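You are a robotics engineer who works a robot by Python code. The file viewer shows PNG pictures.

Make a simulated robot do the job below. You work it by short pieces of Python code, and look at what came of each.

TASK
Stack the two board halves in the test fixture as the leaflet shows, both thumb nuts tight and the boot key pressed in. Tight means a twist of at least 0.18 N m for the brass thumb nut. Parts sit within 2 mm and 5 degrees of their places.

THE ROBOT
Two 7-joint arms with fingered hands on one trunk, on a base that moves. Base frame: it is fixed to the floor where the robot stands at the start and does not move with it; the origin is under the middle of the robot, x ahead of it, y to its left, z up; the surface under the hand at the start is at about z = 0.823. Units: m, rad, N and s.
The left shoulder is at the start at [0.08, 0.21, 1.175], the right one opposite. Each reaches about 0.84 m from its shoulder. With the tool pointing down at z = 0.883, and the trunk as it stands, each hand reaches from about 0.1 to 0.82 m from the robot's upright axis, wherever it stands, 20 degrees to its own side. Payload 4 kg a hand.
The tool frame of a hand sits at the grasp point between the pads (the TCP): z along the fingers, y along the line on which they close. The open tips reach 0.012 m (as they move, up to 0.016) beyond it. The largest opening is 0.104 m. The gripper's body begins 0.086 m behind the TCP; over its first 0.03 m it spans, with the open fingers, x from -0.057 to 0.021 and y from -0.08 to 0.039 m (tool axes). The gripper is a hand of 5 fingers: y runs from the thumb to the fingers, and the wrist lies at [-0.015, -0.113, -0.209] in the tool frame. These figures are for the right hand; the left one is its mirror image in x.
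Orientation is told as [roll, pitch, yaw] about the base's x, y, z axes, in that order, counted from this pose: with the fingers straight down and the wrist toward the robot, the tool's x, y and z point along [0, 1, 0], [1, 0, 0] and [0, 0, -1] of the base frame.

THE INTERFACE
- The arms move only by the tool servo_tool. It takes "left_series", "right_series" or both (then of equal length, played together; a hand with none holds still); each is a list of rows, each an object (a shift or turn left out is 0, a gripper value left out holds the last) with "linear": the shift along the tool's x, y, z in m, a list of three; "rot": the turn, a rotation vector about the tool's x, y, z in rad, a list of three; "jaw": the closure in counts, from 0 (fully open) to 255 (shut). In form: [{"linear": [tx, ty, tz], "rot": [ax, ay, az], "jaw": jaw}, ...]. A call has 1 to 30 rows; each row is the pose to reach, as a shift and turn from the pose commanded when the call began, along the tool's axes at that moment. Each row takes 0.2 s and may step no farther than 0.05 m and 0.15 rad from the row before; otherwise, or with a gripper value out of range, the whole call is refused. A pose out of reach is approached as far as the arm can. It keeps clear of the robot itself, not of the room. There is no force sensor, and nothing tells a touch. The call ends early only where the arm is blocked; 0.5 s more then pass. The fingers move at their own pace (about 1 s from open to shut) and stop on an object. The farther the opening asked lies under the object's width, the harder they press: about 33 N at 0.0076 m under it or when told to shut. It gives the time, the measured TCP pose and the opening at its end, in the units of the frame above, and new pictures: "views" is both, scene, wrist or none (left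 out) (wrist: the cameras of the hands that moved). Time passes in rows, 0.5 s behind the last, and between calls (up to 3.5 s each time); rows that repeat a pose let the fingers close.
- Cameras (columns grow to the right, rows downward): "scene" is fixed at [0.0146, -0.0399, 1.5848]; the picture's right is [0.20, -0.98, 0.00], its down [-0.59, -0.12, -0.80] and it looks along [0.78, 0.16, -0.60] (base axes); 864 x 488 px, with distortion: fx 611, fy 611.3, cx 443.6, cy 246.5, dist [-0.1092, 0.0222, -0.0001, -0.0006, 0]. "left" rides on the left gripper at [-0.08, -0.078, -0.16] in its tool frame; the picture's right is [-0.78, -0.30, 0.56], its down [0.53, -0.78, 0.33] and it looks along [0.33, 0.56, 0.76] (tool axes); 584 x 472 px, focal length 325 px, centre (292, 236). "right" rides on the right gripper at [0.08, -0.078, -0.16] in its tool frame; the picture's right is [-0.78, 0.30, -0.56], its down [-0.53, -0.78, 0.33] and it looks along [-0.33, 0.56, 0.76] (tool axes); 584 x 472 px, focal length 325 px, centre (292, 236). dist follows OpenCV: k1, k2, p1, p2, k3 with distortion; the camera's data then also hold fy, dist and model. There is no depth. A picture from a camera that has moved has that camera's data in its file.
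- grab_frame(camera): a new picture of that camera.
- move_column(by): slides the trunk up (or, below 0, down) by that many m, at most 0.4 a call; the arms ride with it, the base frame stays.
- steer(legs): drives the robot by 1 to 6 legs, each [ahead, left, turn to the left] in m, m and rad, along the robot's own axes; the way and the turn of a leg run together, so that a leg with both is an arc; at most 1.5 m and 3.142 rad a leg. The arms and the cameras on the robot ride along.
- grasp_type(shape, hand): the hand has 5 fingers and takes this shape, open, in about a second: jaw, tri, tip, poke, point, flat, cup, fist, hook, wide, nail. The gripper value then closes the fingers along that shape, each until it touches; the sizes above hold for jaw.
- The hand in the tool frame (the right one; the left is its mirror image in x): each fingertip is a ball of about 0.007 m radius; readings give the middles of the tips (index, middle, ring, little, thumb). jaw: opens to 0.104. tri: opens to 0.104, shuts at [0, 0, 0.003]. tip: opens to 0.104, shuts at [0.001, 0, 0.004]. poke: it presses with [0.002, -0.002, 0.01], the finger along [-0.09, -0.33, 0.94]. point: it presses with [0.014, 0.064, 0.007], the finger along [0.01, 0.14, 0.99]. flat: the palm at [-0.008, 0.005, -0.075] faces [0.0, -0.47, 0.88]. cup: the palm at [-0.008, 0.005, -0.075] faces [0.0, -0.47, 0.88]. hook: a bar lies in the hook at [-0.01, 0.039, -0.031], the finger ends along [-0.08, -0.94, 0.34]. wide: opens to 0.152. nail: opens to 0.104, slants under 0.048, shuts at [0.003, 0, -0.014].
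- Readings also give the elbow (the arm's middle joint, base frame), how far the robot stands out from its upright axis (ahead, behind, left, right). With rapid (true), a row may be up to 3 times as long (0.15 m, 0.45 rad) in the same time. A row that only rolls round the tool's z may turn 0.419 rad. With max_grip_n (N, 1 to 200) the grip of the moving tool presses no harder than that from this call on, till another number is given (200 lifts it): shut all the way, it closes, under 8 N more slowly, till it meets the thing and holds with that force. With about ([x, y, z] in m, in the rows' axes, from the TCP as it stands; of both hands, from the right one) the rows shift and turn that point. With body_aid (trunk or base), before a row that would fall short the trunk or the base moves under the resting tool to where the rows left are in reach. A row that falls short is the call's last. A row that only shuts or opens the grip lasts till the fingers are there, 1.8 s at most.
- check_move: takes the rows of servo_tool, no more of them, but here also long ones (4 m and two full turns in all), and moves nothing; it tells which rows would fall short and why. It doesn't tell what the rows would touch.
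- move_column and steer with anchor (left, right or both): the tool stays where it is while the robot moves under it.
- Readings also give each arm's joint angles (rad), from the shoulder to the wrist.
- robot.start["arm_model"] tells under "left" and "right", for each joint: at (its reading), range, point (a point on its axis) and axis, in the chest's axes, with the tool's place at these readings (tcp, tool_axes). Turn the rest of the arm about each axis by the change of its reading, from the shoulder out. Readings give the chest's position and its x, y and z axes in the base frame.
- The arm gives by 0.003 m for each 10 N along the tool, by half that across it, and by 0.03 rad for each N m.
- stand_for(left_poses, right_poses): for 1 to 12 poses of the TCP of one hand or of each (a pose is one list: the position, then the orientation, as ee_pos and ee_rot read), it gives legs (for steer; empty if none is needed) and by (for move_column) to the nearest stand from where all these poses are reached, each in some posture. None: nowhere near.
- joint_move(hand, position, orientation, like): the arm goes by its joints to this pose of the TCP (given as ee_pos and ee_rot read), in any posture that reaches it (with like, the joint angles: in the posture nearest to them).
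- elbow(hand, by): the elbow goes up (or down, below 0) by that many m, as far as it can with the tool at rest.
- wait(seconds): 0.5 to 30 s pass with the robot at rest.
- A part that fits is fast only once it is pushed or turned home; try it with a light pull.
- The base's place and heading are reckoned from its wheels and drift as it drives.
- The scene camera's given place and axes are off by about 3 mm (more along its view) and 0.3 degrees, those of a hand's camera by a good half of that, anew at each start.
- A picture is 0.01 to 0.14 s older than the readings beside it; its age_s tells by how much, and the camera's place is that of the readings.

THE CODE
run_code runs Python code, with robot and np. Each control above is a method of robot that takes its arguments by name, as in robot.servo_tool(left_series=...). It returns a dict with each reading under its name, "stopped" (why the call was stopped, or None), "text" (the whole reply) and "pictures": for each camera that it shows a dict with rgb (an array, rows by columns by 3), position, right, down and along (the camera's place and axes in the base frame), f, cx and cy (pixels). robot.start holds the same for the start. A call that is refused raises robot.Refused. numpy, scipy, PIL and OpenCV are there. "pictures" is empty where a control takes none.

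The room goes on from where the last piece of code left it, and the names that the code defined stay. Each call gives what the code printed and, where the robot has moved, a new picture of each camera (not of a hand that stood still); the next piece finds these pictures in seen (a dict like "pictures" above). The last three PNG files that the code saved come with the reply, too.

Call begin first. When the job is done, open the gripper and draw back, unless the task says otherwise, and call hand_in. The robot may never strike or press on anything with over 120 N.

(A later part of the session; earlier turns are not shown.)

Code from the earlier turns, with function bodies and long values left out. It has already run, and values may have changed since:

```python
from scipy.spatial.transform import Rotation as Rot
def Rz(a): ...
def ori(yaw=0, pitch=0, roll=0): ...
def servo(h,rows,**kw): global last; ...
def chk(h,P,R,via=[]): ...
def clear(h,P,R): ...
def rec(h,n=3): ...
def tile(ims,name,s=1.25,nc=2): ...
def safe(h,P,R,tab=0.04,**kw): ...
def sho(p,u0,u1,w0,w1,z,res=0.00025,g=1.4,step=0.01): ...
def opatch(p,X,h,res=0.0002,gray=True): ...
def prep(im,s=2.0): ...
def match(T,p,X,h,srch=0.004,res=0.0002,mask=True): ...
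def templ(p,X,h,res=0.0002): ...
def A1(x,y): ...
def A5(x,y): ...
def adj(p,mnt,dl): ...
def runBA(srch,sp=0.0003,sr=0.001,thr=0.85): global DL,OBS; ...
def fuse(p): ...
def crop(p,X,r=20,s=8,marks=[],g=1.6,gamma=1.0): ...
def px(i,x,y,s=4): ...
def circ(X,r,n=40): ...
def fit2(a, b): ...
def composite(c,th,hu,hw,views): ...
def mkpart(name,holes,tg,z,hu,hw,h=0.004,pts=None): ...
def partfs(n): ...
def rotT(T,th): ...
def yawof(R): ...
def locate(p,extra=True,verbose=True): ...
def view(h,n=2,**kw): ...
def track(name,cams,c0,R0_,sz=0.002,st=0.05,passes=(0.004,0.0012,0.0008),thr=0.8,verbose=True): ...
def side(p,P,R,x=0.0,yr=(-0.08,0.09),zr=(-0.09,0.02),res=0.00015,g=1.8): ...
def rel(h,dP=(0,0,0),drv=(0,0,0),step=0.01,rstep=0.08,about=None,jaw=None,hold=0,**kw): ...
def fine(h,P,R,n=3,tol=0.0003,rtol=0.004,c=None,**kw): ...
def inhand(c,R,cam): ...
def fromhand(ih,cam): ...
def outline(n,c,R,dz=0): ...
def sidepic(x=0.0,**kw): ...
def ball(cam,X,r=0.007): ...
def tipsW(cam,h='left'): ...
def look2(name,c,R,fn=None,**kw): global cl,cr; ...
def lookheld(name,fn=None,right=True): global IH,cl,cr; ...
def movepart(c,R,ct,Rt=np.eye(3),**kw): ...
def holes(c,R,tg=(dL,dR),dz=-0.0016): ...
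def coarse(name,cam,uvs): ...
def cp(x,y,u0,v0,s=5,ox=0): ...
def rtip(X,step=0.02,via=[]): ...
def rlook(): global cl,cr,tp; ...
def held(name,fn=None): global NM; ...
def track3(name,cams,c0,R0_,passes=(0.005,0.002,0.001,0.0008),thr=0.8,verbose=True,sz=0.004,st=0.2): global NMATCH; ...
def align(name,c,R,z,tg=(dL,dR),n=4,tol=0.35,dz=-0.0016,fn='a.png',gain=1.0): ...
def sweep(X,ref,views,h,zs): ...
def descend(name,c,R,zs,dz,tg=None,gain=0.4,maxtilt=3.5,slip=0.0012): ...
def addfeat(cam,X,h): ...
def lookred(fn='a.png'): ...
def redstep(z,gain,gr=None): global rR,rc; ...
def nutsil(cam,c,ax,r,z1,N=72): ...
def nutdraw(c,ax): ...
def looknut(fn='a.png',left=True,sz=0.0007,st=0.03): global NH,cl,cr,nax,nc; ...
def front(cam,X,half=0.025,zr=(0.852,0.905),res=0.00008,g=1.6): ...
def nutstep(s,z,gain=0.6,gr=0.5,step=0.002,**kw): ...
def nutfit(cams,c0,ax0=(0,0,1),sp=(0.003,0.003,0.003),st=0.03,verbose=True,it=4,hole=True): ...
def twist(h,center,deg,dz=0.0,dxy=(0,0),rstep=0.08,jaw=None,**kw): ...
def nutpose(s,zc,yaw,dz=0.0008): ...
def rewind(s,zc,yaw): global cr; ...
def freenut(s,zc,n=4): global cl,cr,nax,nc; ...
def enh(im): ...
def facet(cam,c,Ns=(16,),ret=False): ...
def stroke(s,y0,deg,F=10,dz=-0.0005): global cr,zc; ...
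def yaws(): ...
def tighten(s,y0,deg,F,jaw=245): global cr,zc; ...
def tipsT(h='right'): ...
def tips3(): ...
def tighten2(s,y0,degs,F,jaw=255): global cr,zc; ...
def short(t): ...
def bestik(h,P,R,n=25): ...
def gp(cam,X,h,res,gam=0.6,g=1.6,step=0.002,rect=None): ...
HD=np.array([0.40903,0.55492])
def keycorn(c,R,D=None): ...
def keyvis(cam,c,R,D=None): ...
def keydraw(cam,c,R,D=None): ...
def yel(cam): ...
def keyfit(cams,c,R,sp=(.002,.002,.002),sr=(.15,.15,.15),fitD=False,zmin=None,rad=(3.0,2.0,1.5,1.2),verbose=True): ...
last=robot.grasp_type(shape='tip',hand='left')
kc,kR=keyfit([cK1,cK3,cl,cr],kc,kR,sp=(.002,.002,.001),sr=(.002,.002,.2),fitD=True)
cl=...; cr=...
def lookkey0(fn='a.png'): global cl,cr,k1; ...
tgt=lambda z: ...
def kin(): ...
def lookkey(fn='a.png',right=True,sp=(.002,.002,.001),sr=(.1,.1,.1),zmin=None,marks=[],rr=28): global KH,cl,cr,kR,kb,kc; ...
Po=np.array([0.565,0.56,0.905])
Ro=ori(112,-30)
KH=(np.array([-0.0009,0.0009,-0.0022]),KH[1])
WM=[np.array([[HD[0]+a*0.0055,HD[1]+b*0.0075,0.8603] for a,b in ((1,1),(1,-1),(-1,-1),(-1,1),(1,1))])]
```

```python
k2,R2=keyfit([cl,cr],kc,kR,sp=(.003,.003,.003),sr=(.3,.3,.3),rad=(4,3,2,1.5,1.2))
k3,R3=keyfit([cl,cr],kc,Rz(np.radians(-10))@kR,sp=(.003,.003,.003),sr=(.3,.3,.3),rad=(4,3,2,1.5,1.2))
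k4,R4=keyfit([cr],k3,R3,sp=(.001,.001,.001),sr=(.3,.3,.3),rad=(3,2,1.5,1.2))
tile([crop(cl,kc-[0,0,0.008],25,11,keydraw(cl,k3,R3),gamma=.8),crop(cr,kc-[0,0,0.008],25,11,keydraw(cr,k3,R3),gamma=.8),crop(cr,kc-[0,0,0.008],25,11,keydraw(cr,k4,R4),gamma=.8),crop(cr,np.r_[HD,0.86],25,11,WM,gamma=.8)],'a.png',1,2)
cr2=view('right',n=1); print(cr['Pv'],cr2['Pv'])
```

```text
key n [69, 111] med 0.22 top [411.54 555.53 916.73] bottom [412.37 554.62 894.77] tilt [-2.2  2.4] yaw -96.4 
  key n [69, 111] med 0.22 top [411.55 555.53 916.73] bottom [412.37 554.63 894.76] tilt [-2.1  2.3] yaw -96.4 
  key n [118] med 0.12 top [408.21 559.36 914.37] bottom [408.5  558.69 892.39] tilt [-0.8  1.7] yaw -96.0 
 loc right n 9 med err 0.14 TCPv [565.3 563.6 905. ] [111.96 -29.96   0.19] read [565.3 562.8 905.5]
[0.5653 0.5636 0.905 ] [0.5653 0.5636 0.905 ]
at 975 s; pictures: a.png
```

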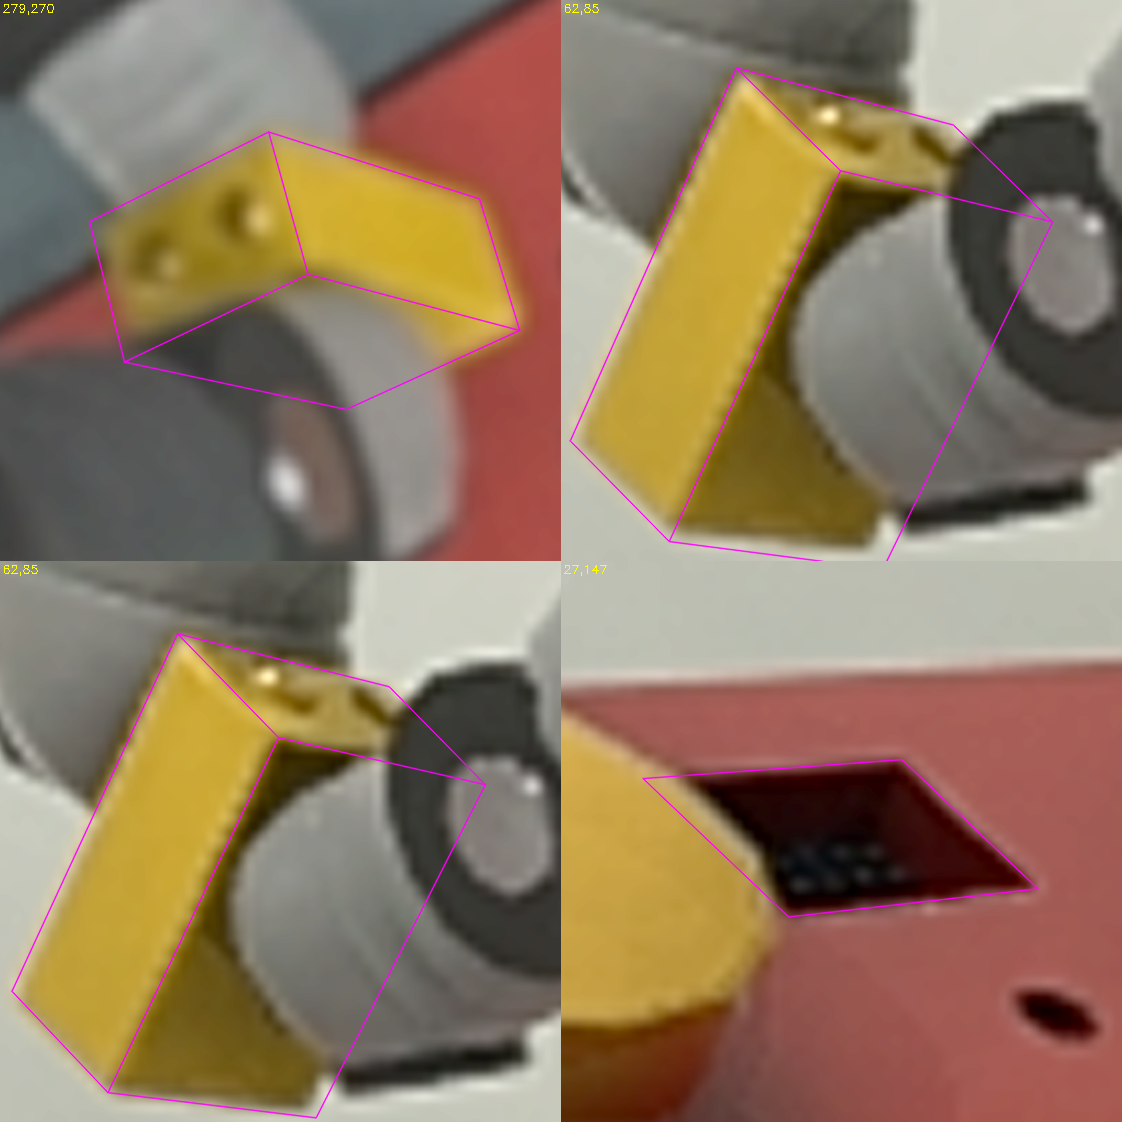

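```python
KD=np.array([0.0118,0.0078,0.0214])
RKT=Rz(np.radians(-89.7))
def keystep(zb,g=0.7,gr=0.7,step=0.004,xy=None,**kw):
    xy=HD if xy is None else xy
    rv=Rot.from_matrix(RKT@kR.T).as_rotvec()*gr
    rel('left',np.r_[(xy-kb[:2])*g,zb-kb[2]],rv,about=kb,step=step)
    lookkey(marks=WM,rr=35,**kw);print('   ERR bottom',np.round((kb[:2]-HD)*1000,2),'z %.2f'%(kb[2]*1000),'rot',np.round(np.degrees(Rot.from_matrix(kR@RKT.T).as_rotvec()),1),'t',last['t'])
lookkey(fn=None)
keystep(0.868,1.0,0.8,step=0.007)
```

```text
loc left n 14 med err 0.18 TCPv [411.2 556.3 914. ] [-0.11  0.01 -0.18] read [410.4 555.8 913. ]
  key n [68, 118] med 0.20 top [411.56 555.38 916.59] bottom [412.12 554.34 895.22] tilt [-1.5  2.8] yaw -94.4 
   in hand [-0.97  0.31 -2.63] axis [ 2.6 -1.5] yaw -4.3 [[-1.7, 9.1, 4.0], [0.0, -8.4, 2.9]] 0.0047
 loc left n 11 med err 0.18 TCPv [407.1 555.4 887. ] [3.96 1.23 2.17] read [406.8 555.5 887.7]
  key n [67, 102] med 0.20 top [407.76 554.57 889.21] bottom [407.98 554.41 867.81] tilt [-0.6  0.4] yaw -92.1 
   in hand [-0.81  0.51 -2.3 ] axis [ 2.6 -1.8] yaw -6.0 [[-1.7, 9.1, 4.0], [0.0, -8.4, 2.9]] 0.0047
   ERR bottom [-1.05 -0.51] z 867.81 rot [-0.4 -0.6 -2.4] t 976.5
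at 977 s; pictures: scene, left, a.png
```

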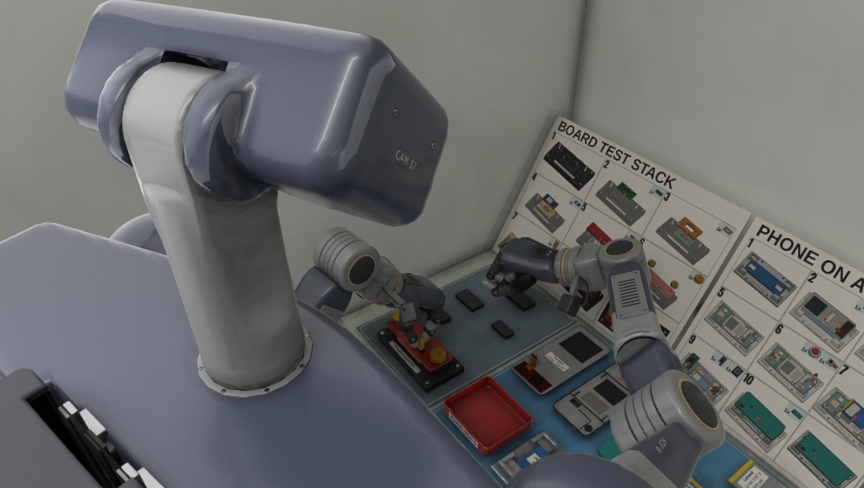

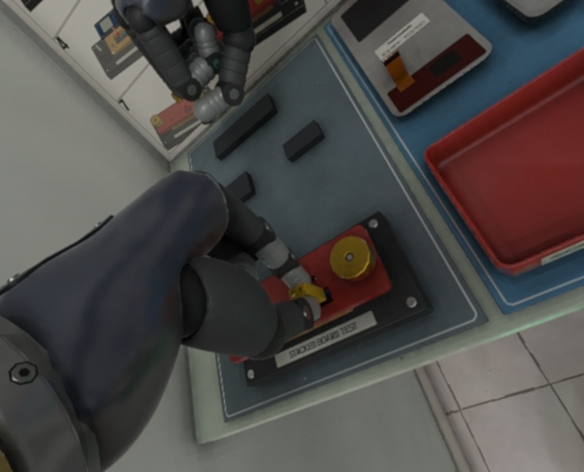

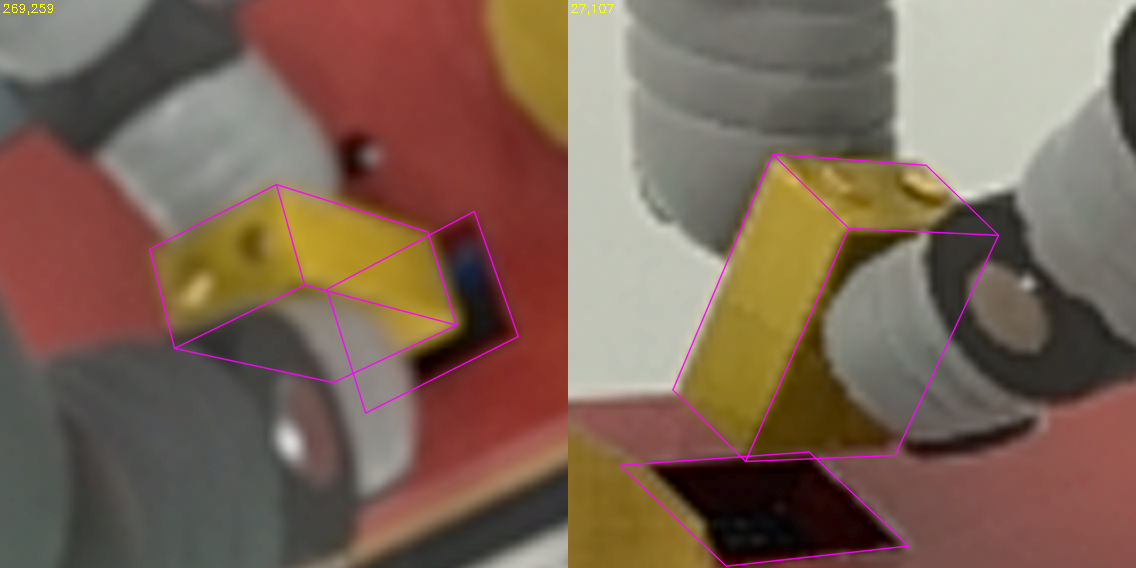

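```python
keystep(0.8645,0.8,0.7)
keystep(0.8618,0.7,0.6)
```

```text
loc left n 9 med err 0.15 TCPv [407.5 555.5 883.2] [5.46 1.74 2.49] read [408.5 555.2 883.9]
  key n [60, 84] med 0.21 top [408.66 554.59 885.35] bottom [408.3  554.58 863.95] tilt [1. 0.] yaw -89.7 
   in hand [-0.88  0.98 -2.19] axis [ 2.4 -0.8] yaw -5.1 [[-1.7, 9.1, 4.0], [-1.1, -9.3, 3.4]] 0.0038
   ERR bottom [-0.73 -0.34] z 863.95 rot [-0.  1.  0.] t 977.2
 loc left n 9 med err 0.15 TCPv [408.1 555.8 880.8] [5.44 1.08 2.43] read [407.3 556.1 881.2]
  key n [71, 62] med 0.19 top [409.97 554.86 882.51] bottom [408.39 554.6  861.17] tilt [4.2 0.7] yaw -84.8 
   in hand [-1.03  1.76 -1.82] axis [2.7 3.2] yaw -0.3 [[-2.1, 10.2, 4.7], [-1.1, -9.3, 3.4]] 0.0029
   ERR bottom [-0.64 -0.32] z 861.17 rot [-0.5  4.2  4.9] t 978.2
at 978 s; pictures: scene, left, a.png
```

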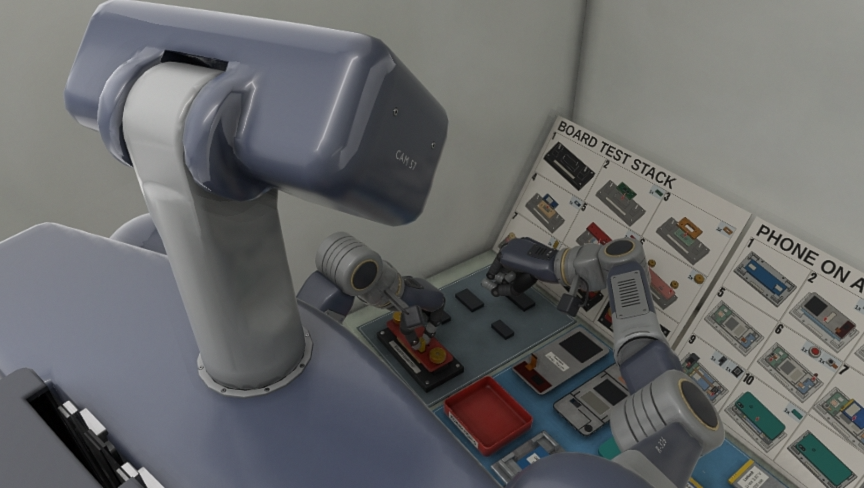

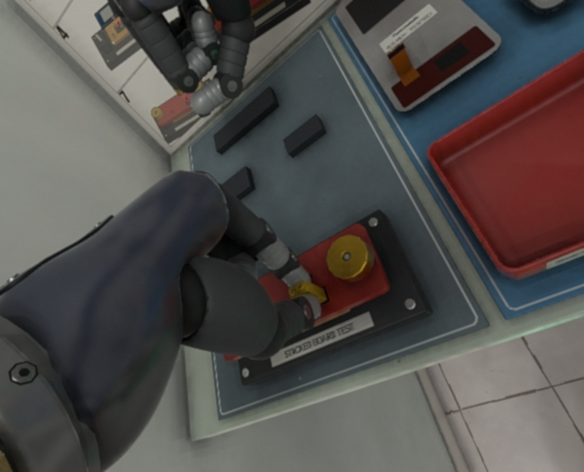

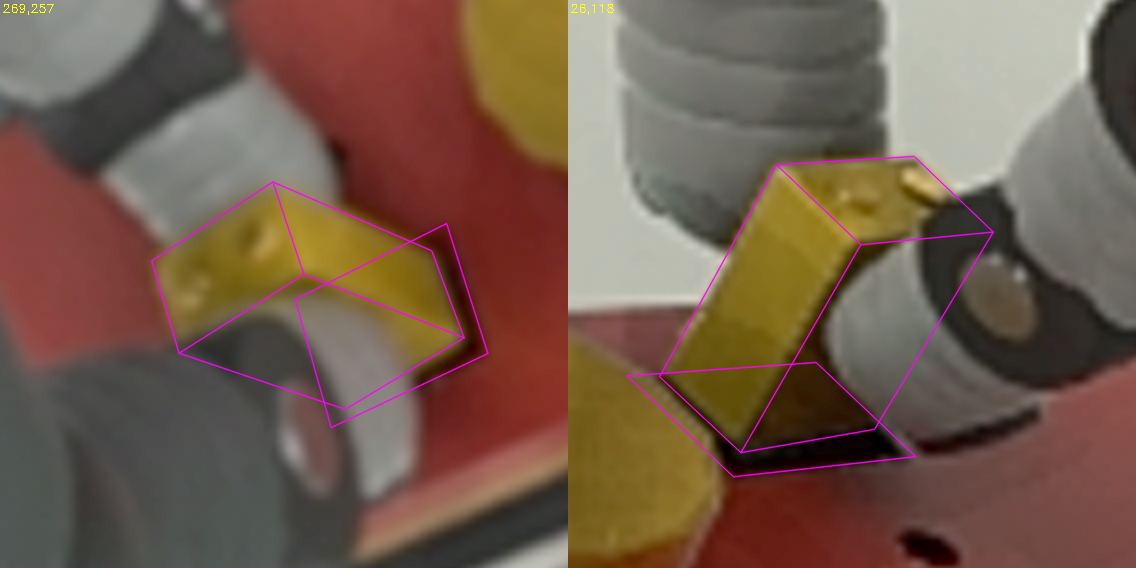

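```python
keystep(0.8577,0.9,0.5,step=0.002,zmin=0.8608)
```

```text
loc left n 9 med err 0.09 TCPv [408.4 556.9 878.5] [ 3.05 -1.43  2.56] read [408.9 556.6 878.1]
  key n [51, 52] med 0.15 top [410.17 555.6  880.31] bottom [409.45 556.13 858.93] tilt [ 1.9 -1.4] yaw -87.5 
   in hand [-1.31  1.76 -1.85] axis [1.  3.3] yaw -0.6 [[-2.1, 10.2, 4.7], [-1.1, -9.3, 3.4]] 0.0029
   ERR bottom [0.42 1.21] z 858.93 rot [1.5 1.9 2.2] t 979.1
at 979 s; pictures: scene, a.png
```

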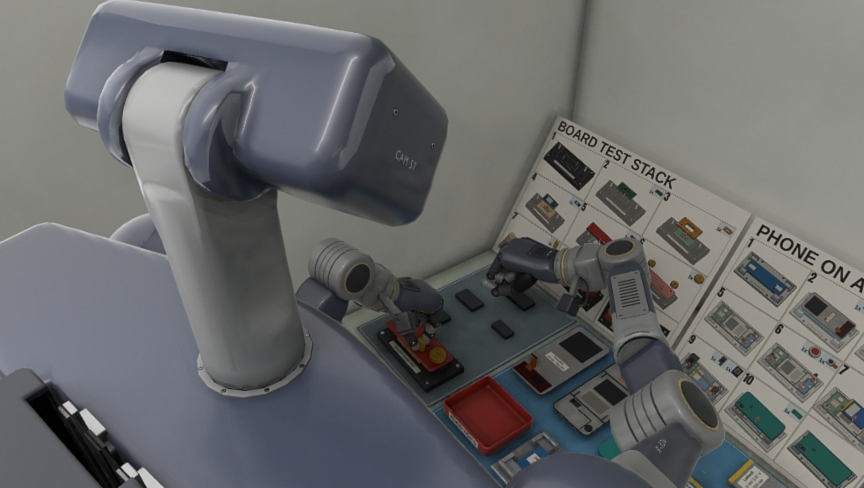

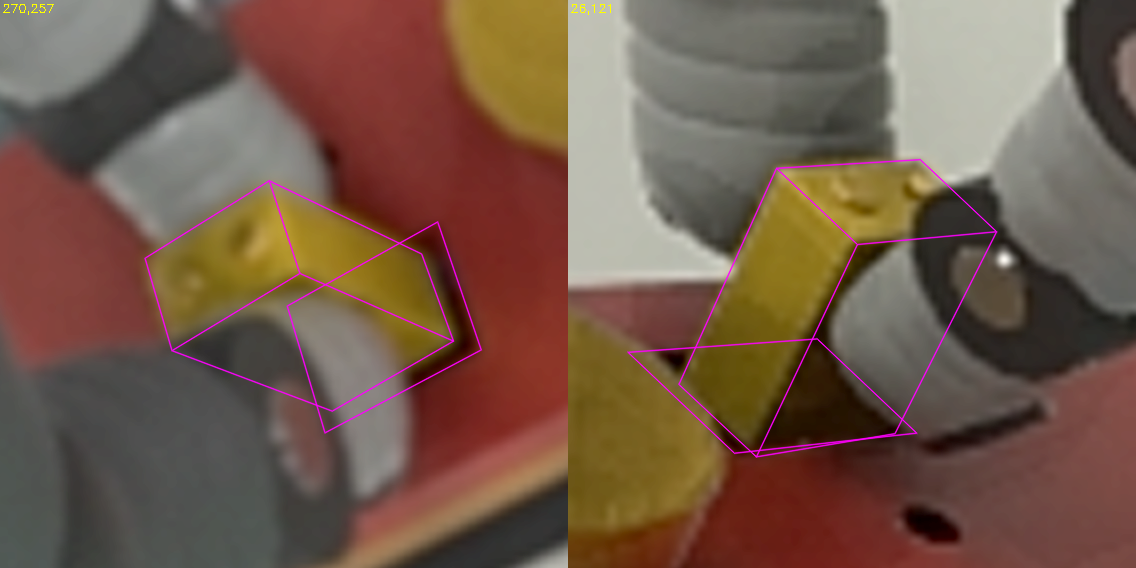

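```python
keystep(0.8555,0.7,0.4,step=0.002,zmin=0.8608)
```

```text
loc left n 8 med err 0.09 TCPv [407.3 556.8 874.8] [ 2.25 -1.98  2.  ] read [408.2 555.3 874.3]
  key n [49, 47] med 0.19 top [408.74 555.25 877.11] bottom [408.5  555.54 855.71] tilt [ 0.7 -0.8] yaw -87.5 
   in hand [-1.53  1.47 -2.35] axis [1.2 2.6] yaw 0.2 [[-2.1, 10.2, 4.7], [-1.1, -9.3, 3.4]] 0.003
   ERR bottom [-0.53  0.62] z 855.71 rot [0.8 0.7 2.2] t 979.9
at 980 s; pictures: scene, left, a.png
```

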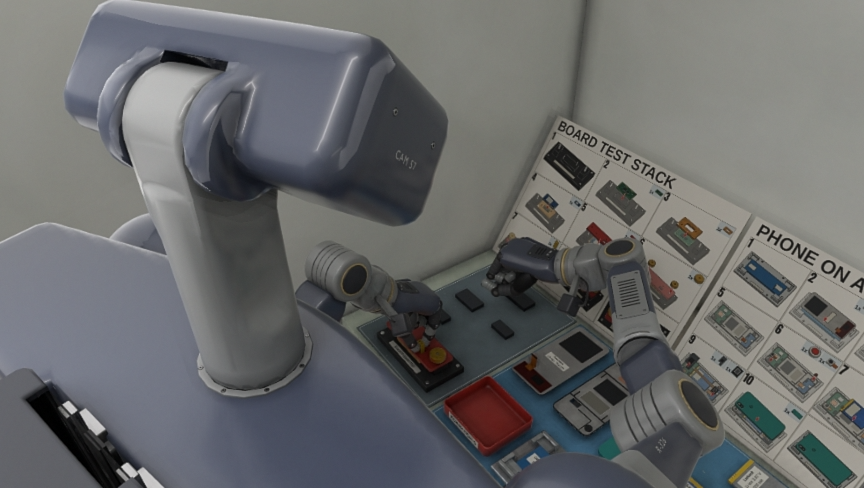

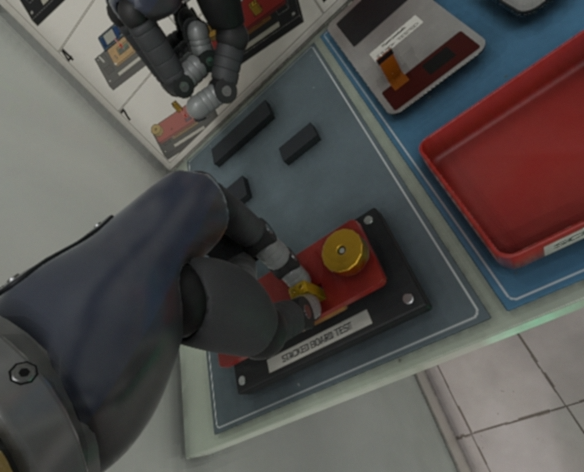

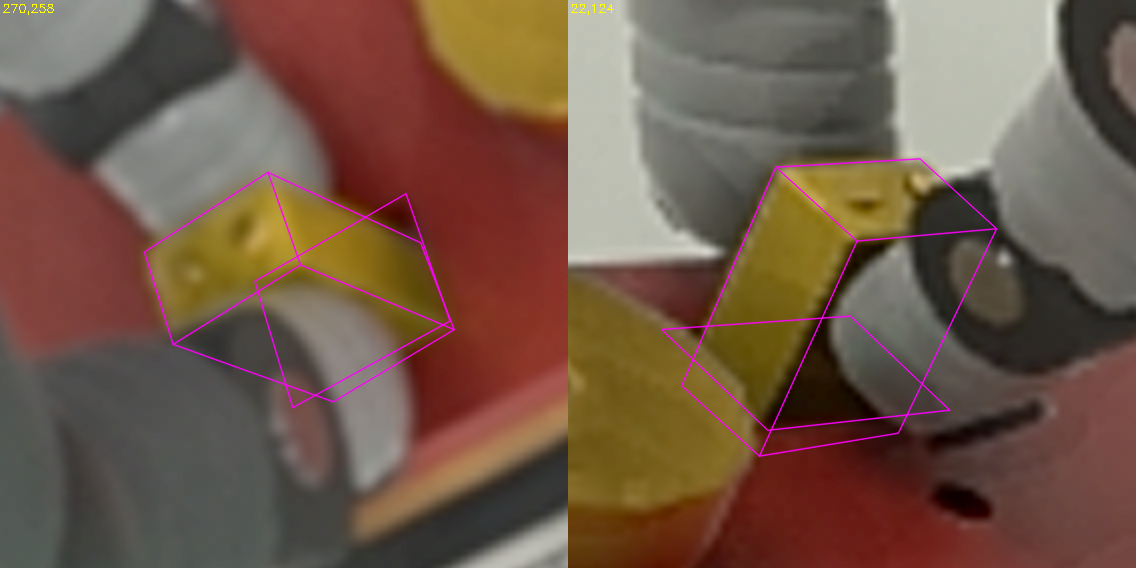

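```python
keystep(0.8535,0.7,0.4,step=0.002,zmin=0.8608)
```

```text
loc left n 8 med err 0.17 TCPv [408.3 555.6 873.2] [ 1.37 -2.34  1.49] read [408.8 555.7 873.7]
  key n [48, 42] med 0.20 top [409.75 554.35 874.99] bottom [409.22 554.68 853.6 ] tilt [ 1.4 -0.9] yaw -88.2 
   in hand [-1.25  1.46 -1.78] axis [0.6 3.7] yaw 0.4 [[-0.4, 9.1, 4.5], [-1.1, -9.3, 3.4]] 0.0022
   ERR bottom [ 0.19 -0.24] z 853.60 rot [0.9 1.4 1.5] t 980.6
at 981 s; pictures: scene, a.png
```

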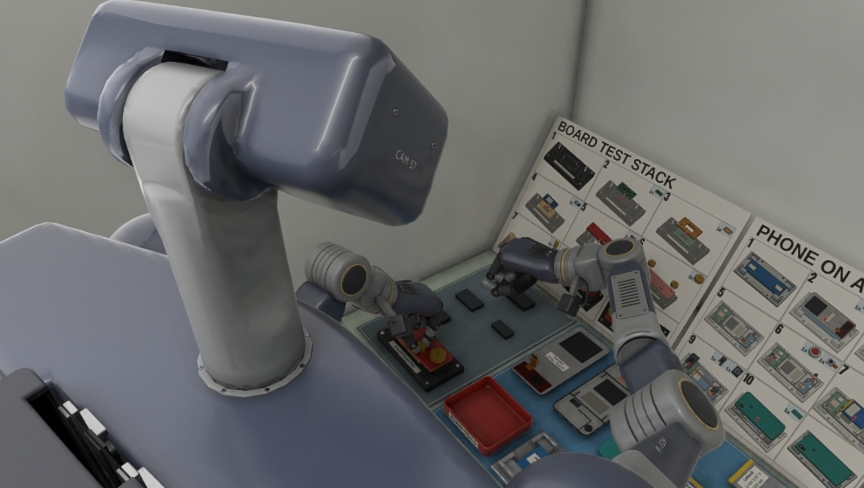

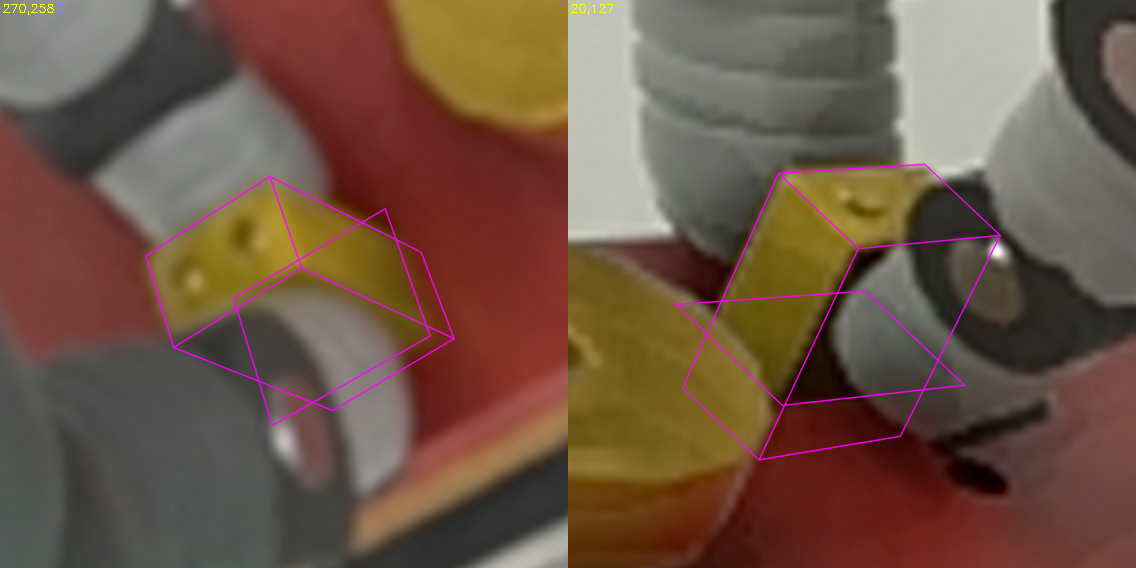

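```python
keystep(0.8519,0.5,0.3,step=0.002,zmin=0.8608)
```

```text
loc left n 8 med err 0.22 TCPv [407.8 555.8 873. ] [ 0.87 -2.83  1.18] read [408.4 555.9 873.5]
  key n [47, 41] med 0.20 top [409.56 554.54 874.9 ] bottom [408.49 554.72 853.52] tilt [ 2.9 -0.5] yaw -86.6 
   in hand [-1.28  1.81 -1.79] axis [0.6 5.7] yaw 2.5 [[-0.4, 9.1, 4.5], [-1.1, -9.3, 3.4]] 0.0024
   ERR bottom [-0.54 -0.2 ] z 853.52 rot [0.6 2.8 3.1] t 981.2
at 981 s; pictures: scene, a.png
```

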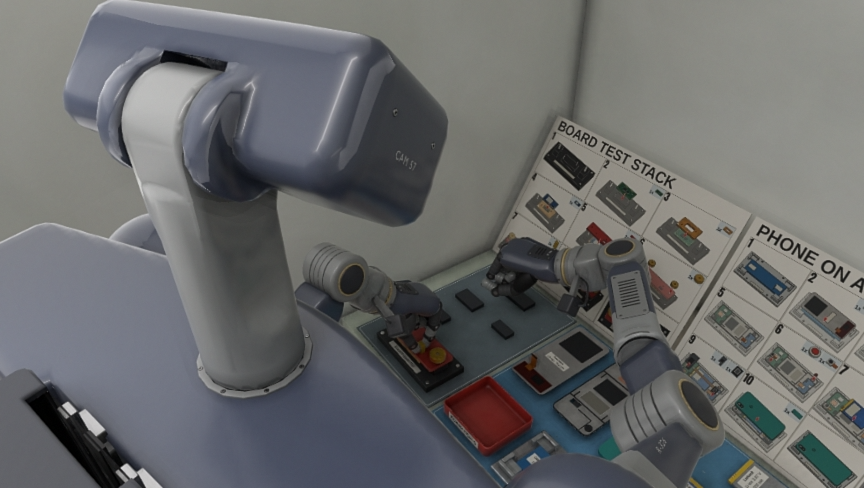

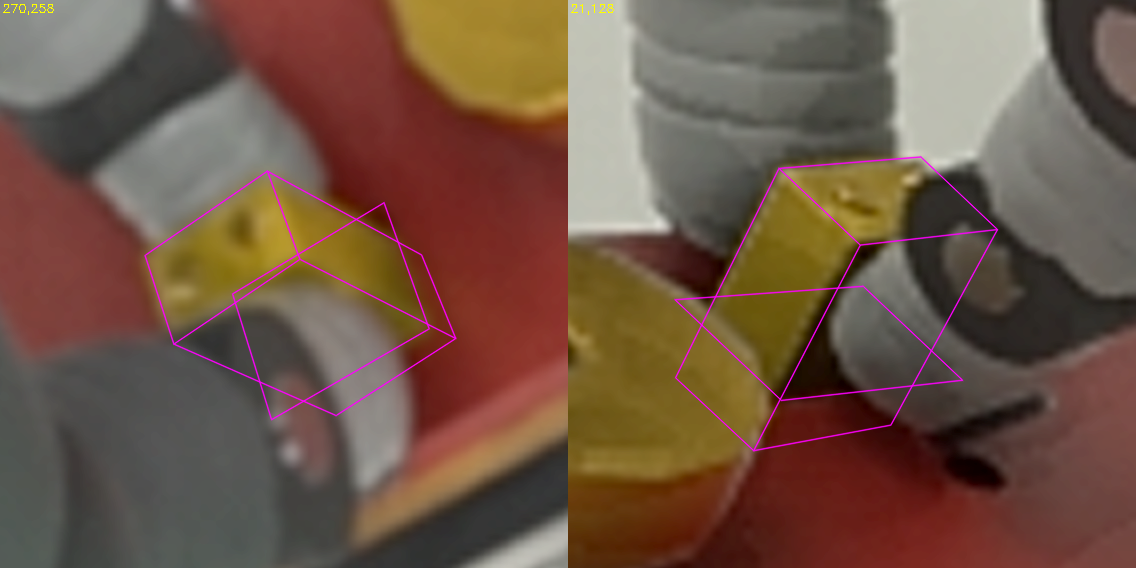

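```python
rel('left',np.array([0.0002,0.0001,0.001]),np.radians([0,-0.8,-2.0]),about=kb,step=0.002)
lookkey(marks=WM,rr=35,zmin=0.8608,fn='b.png')
servo('left',[{'jaw':212}]*3)
lookkey(marks=WM,rr=35,zmin=0.8608);print('   ERR bottom',np.round((kb[:2]-HD)*1000,2),'z %.2f'%(kb[2]*1000),'rot',np.round(np.degrees(Rot.from_matrix(kR@RKT.T).as_rotvec()),1))
```

```text
loc left n 8 med err 0.19 TCPv [407.7 555.6 873.1] [-0.85 -3.44  1.28] read [408.2 555.7 873.8]
  key n [48, 41] med 0.19 top [409.18 554.2  875.32] bottom [409.57 554.57 853.93] tilt [-1. -1.] yaw -87.1 
   in hand [-1.29  1.58 -2.14] axis [0.3 2.4] yaw 3.6 [[-1.1, 9.0, 3.7], [-1.2, -8.2, 2.2]] 0.0027
 loc left n 6 med err 0.17 TCPv [407.4 556.2 871.6] [-0.99 -3.33  1.37] read [407.3 554.9 872.5]
  key n [59, 49] med 0.19 top [410.21 554.93 874.7 ] bottom [410.33 555.03 853.3 ] tilt [-0.3 -0.3] yaw -88.0 
   in hand [-1.12  3.02 -2.93] axis [1.1 3. ] yaw 3.0 [[0.6, 16.7, 3.8], [-0.1, -16.4, 3.5]] 0.0177
   ERR bottom [1.3  0.11] z 853.30 rot [ 0.3 -0.3  1.7]
at 984 s; pictures: scene, left, b.png, a.png
```

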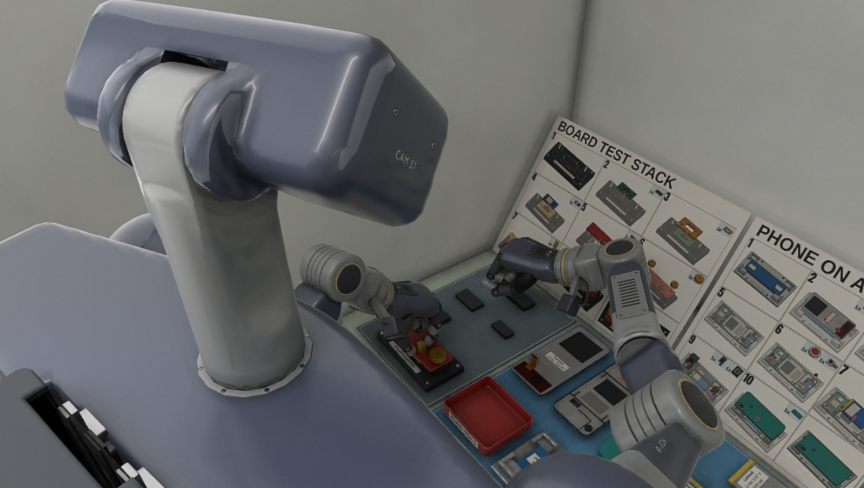

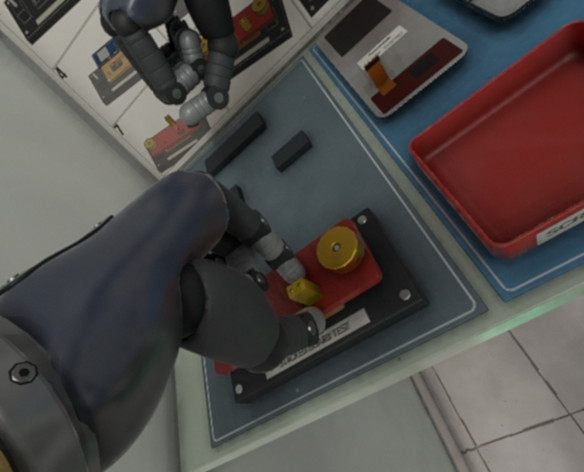

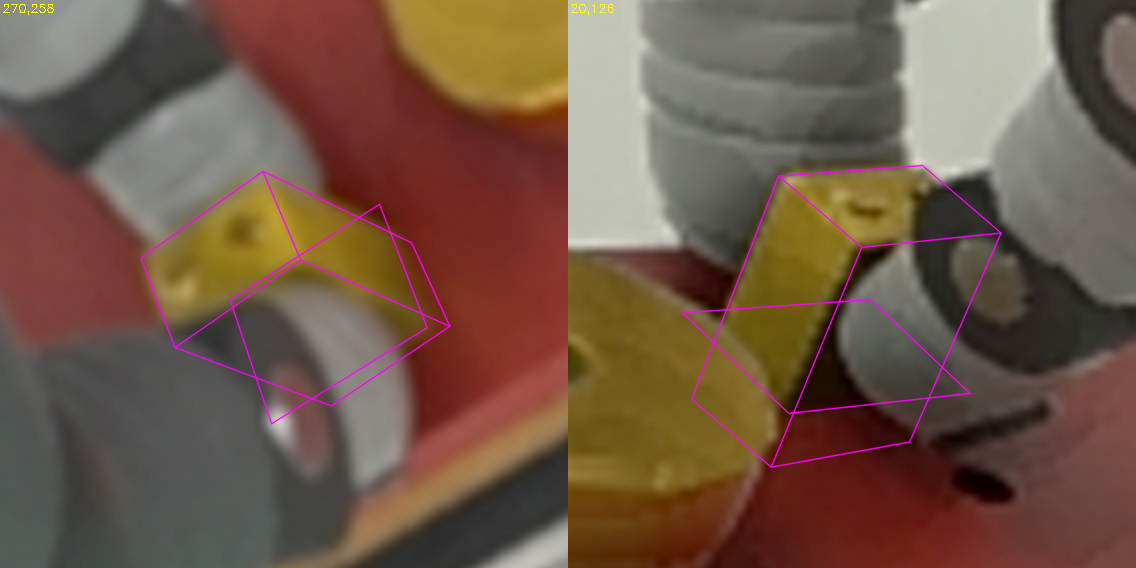

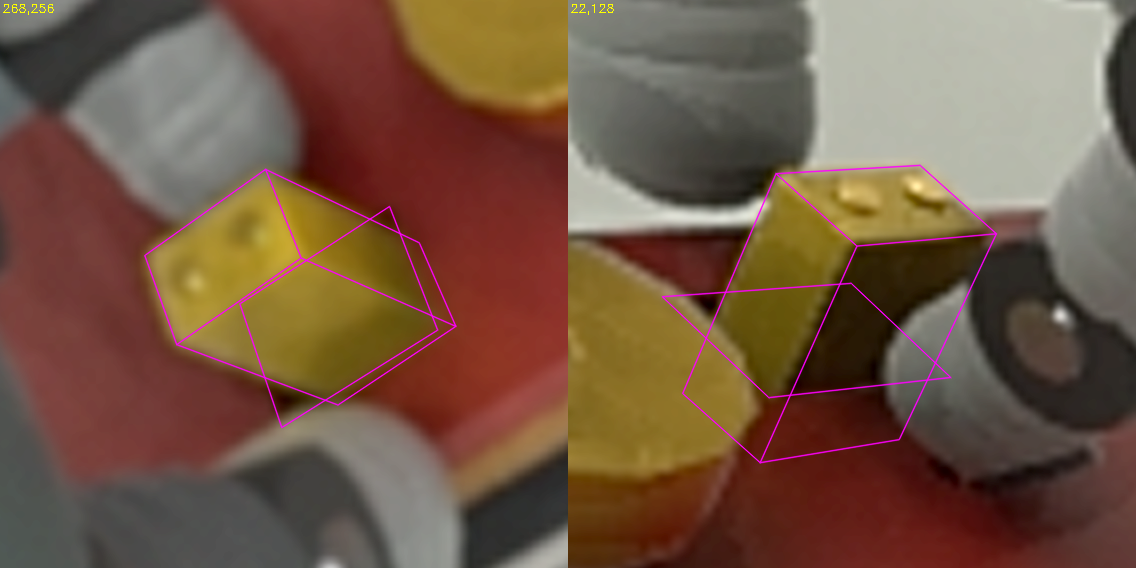

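```python
Rk=ori(0.8,-1.5,0.5)
def to_key(g=0.8):
    Pt=kc-Rk@np.array([-0.0007,0.0006,-0.0003])
    rel('left',(Pt-cl['Pv'])*g,Rot.from_matrix(Rk@cl['Rv'].T).as_rotvec()*g,step=0.002)
def freekey(fn='a.png',n=4):
    global KH
    c=view('left',verbose=False);KH=(c['Rv'].T@(kc-c['Pv']),c['Rv'].T@kR)
    lookkey(marks=WM,rr=35,zmin=0.8608,fn=fn);print('   ERR bottom',np.round((kb[:2]-HD)*1000,2),'top',np.round((kc[:2]-HD)*1000,2),'z top %.2f'%(kc[2]*1000),'rot',np.round(np.degrees(Rot.from_matrix(kR@RKT.T).as_rotvec()),1))
to_key(0.9); freekey()
if np.linalg.norm(KH[0]-[-0.0007,0.0006,-0.0003])>0.0009: to_key(0.8); freekey()
```

```text
loc left n 6 med err 0.12 TCPv [409.1 555.2 873.1] [ 0.39 -1.63  0.46] read [409.3 556.4 873. ]
  key n [69, 59] med 0.11 top [410.2  554.94 874.68] bottom [410.39 555.02 853.28] tilt [-0.5 -0.2] yaw -88.9 
   in hand [-0.24  1.16 -1.59] axis [0.3 1.1] yaw 0.7 [[0.6, 16.7, 3.8], [-0.1, -16.4, 3.5]] 0.0176
   ERR bottom [1.36 0.1 ] top [1.17 0.02] z top 874.68 rot [ 0.2 -0.5  0.8]
 loc left n 7 med err 0.18 TCPv [409.7 555.3 875.5] [ 0.89 -1.67  0.37] read [409.7 555.6 875.5]
  key n [67, 58] med 0.14 top [410.27 554.99 874.77] bottom [410.24 555.11 853.37] tilt [ 0.1 -0.3] yaw -88.8 
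   in hand [-0.34  0.53  0.76] axis [0.1 1.7] yaw 0.3 [[0.6, 16.7, 3.8], [-0.1, -16.4, 3.5]] 0.0176
   ERR bottom [1.21 0.19] top [1.24 0.07] z top 874.77 rot [0.3 0.1 0.9]
at 985 s; pictures: scene, left, a.png
```

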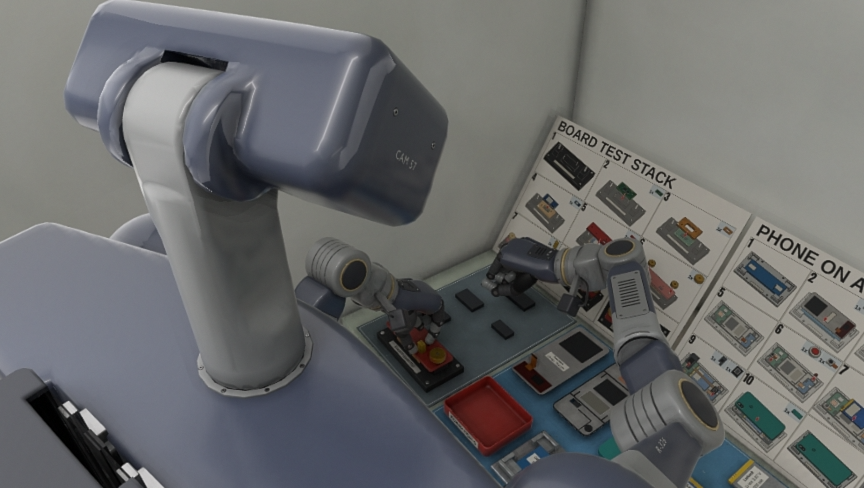

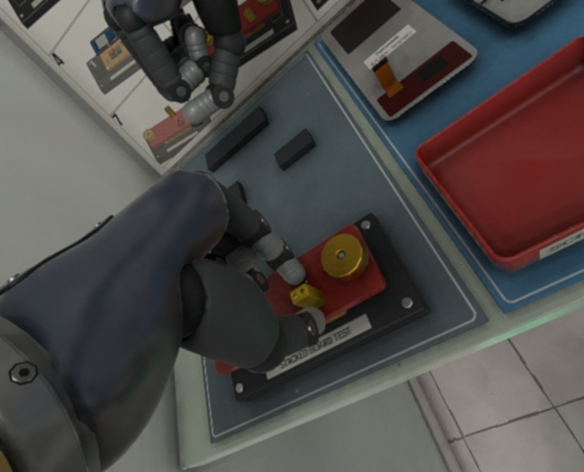

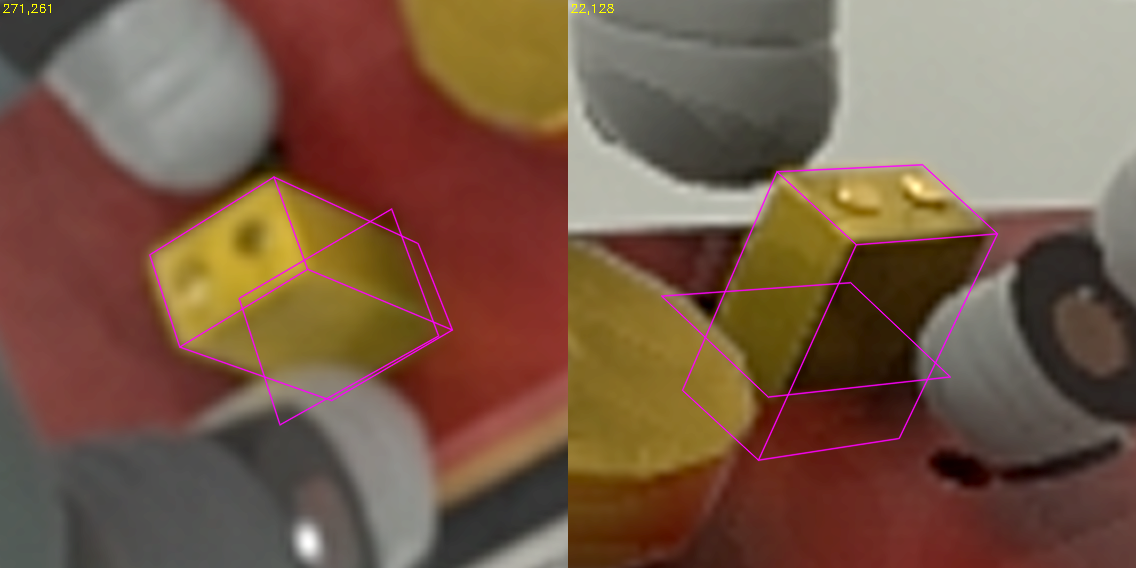

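```python
rel('left',np.array([-0.0008,0.0002,-0.0011]),np.zeros(3),step=0.002); freekey(None)
servo('left',[{'jaw':223}]*3,max_grip_n=8)
servo('left',[{'jaw':255}]*4,max_grip_n=8)
freekey()
```

```text
loc left n 6 med err 0.17 TCPv [409.3 555.9 874.4] [ 0.88 -1.67  0.38] read [409.2 556.9 873.9]
  key n [67, 54] med 0.12 top [410.23 555.   874.69] bottom [410.25 555.1  853.29] tilt [-0.  -0.3] yaw -88.9 
   in hand [-0.95  0.93 -0.25] axis [0.1 1.6] yaw 0.2 [[0.6, 16.7, 3.8], [-0.1, -16.4, 3.5]] 0.0176
   ERR bottom [1.22 0.18] top [1.2  0.08] z top 874.69 rot [ 0.3 -0.   0.8]
 loc left n 8 med err 0.15 TCPv [409.3 556.  874.6] [ 0.89 -1.67  0.39] read [409.2 556.9 874.2]
  key n [42, 42] med 0.18 top [409.78 555.23 874.46] bottom [409.83 554.93 853.07] tilt [-0.1  0.8] yaw -90.9 
   in hand [-0.76  0.45  0.13] axis [1.2 1.5] yaw -1.8 [[-0.9, 9.0, 3.0], [-1.2, -9.2, 2.4]] 0.0102
   ERR bottom [0.8  0.01] top [0.75 0.31] z top 874.46 rot [-0.8 -0.1 -1.2]
at 988 s; pictures: scene, left, a.png
```

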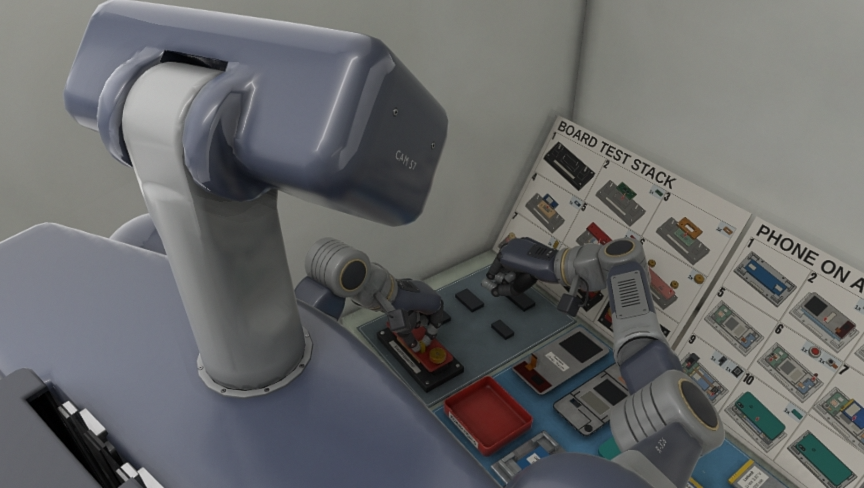

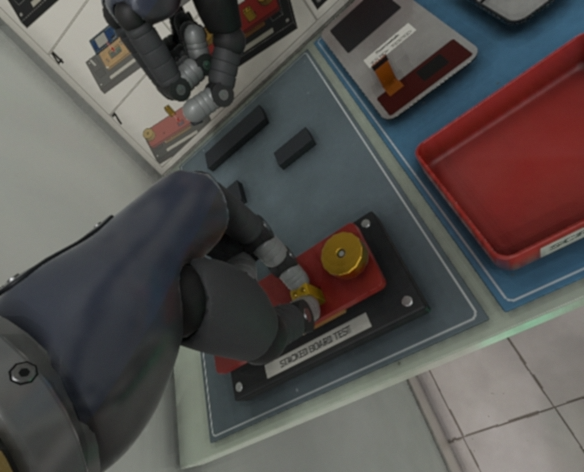

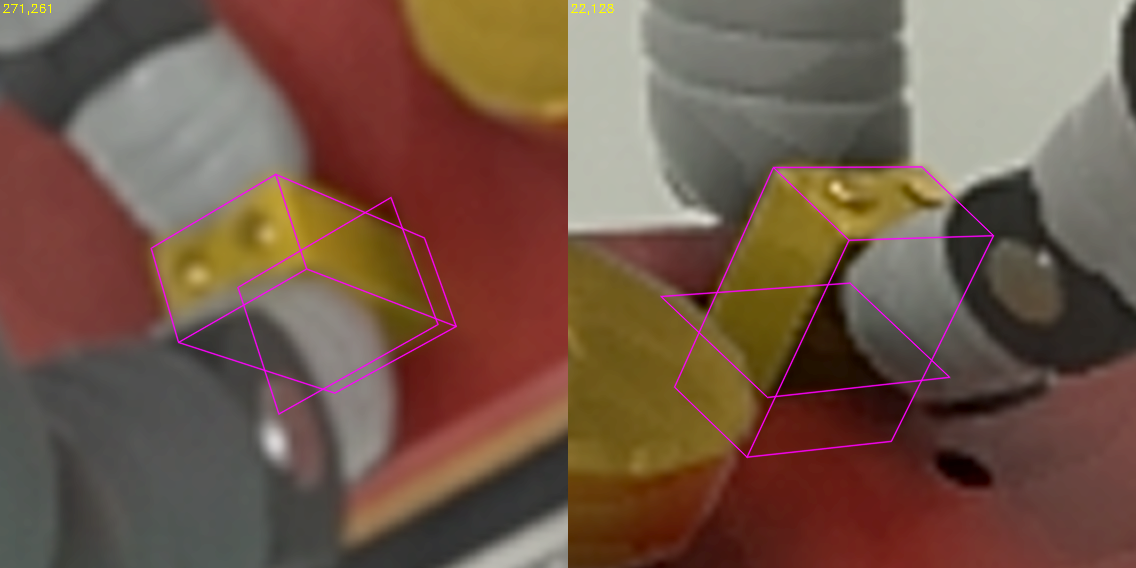

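```python
rel('left',np.array([-0.0012,0.0,0.0]),np.zeros(3),step=0.002); freekey()
```

```text
loc left n 8 med err 0.15 TCPv [408.7 556.1 874.6] [ 0.85 -1.73  0.35] read [407.7 556.2 874.9]
  key n [40, 42] med 0.22 top [409.09 555.31 874.35] bottom [409.7  554.93 852.96] tilt [-1.6  1. ] yaw -90.9 
   in hand [-0.85  0.37  0.22] axis [1.4 0.1] yaw -1.7 [[-0.9, 9.0, 3.0], [-1.1, -10.1, 1.6]] 0.0102
   ERR bottom [0.67 0.01] top [0.06 0.39] z top 874.35 rot [-1.  -1.6 -1.2]
at 989 s; pictures: scene, a.png
```

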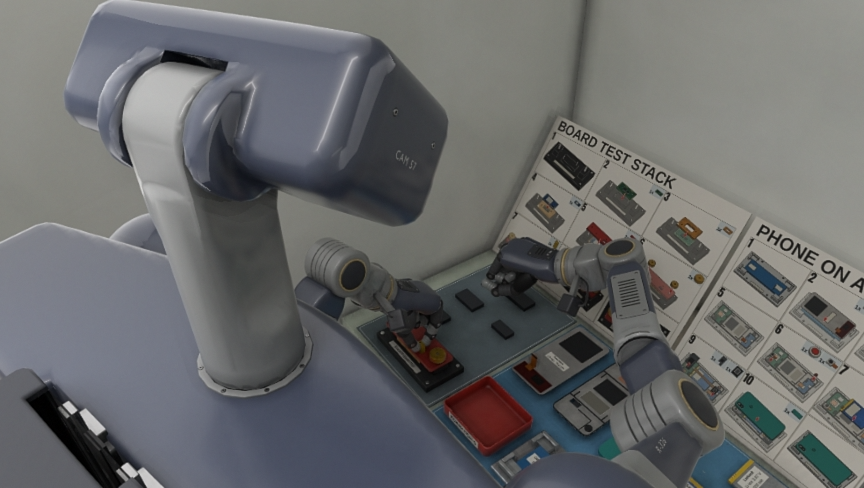

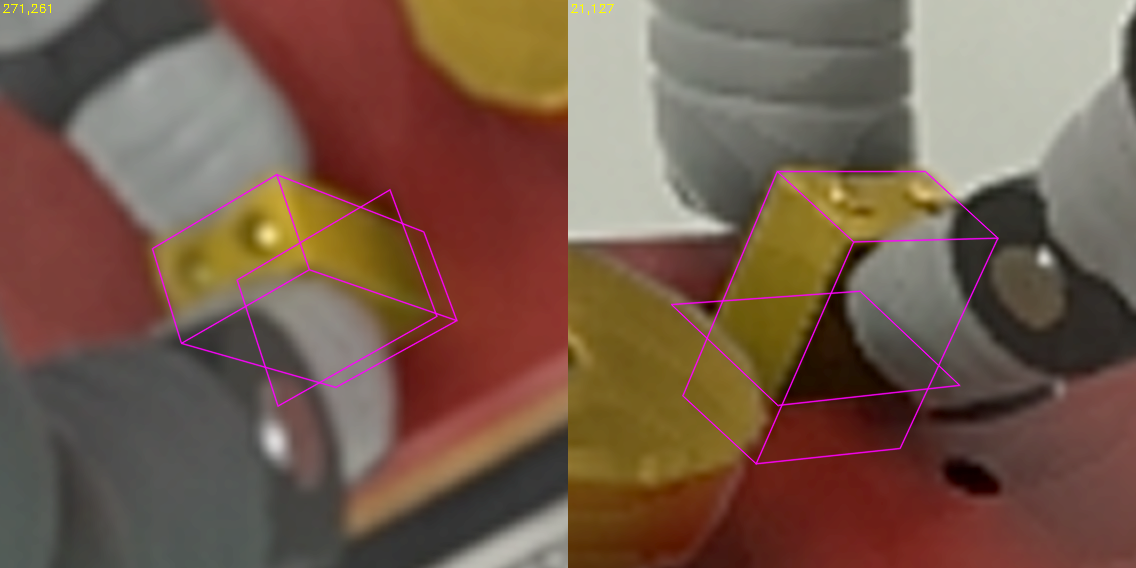

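```python
zc0=cl['Pv'][2];cmd=0
for i in range(2):
    rel('left',np.array([0.0001,0.0,-0.002]),np.zeros(3),step=0.001);cmd+=0.002
    freekey('b.png' if i==0 else 'a.png');print('   press ~%.1f N'%((cmd-(zc0-cl['Pv'][2]))/0.0003))
```

```text
loc left n 8 med err 0.14 TCPv [408.3 556.1 873.7] [ 0.88 -1.83  0.41] read [407.9 555.4 873.5]
  key n [45, 43] med 0.19 top [408.63 555.19 874.45] bottom [409.18 555.14 853.06] tilt [-1.5  0.1] yaw -91.1 
   in hand [-0.92  0.39 -0.79] axis [0.6 0.4] yaw -1.9 [[-0.9, 9.0, 3.0], [-1.2, -8.7, 2.4]] 0.0101
   ERR bottom [0.15 0.22] top [-0.4   0.27] z top 874.45 rot [-0.1 -1.5 -1.4]
   press ~3.6 N
 loc left n 8 med err 0.18 TCPv [408.2 556.1 873.2] [ 0.87 -1.88  0.4 ] read [407.9 555.5 873. ]
  key n [44, 44] med 0.19 top [408.45 555.17 874.58] bottom [409.   554.66 853.19] tilt [-1.5  1.4] yaw -91.2 
   in hand [-0.95  0.3  -1.34] axis [1.8 0.4] yaw -2.0 [[-0.9, 9.0, 3.0], [-1.2, -8.7, 2.4]] 0.0102
   ERR bottom [-0.03 -0.26] top [-0.58  0.25] z top 874.58 rot [-1.4 -1.5 -1.5]
   press ~8.9 N
at 990 s; pictures: scene, b.png, a.png
```

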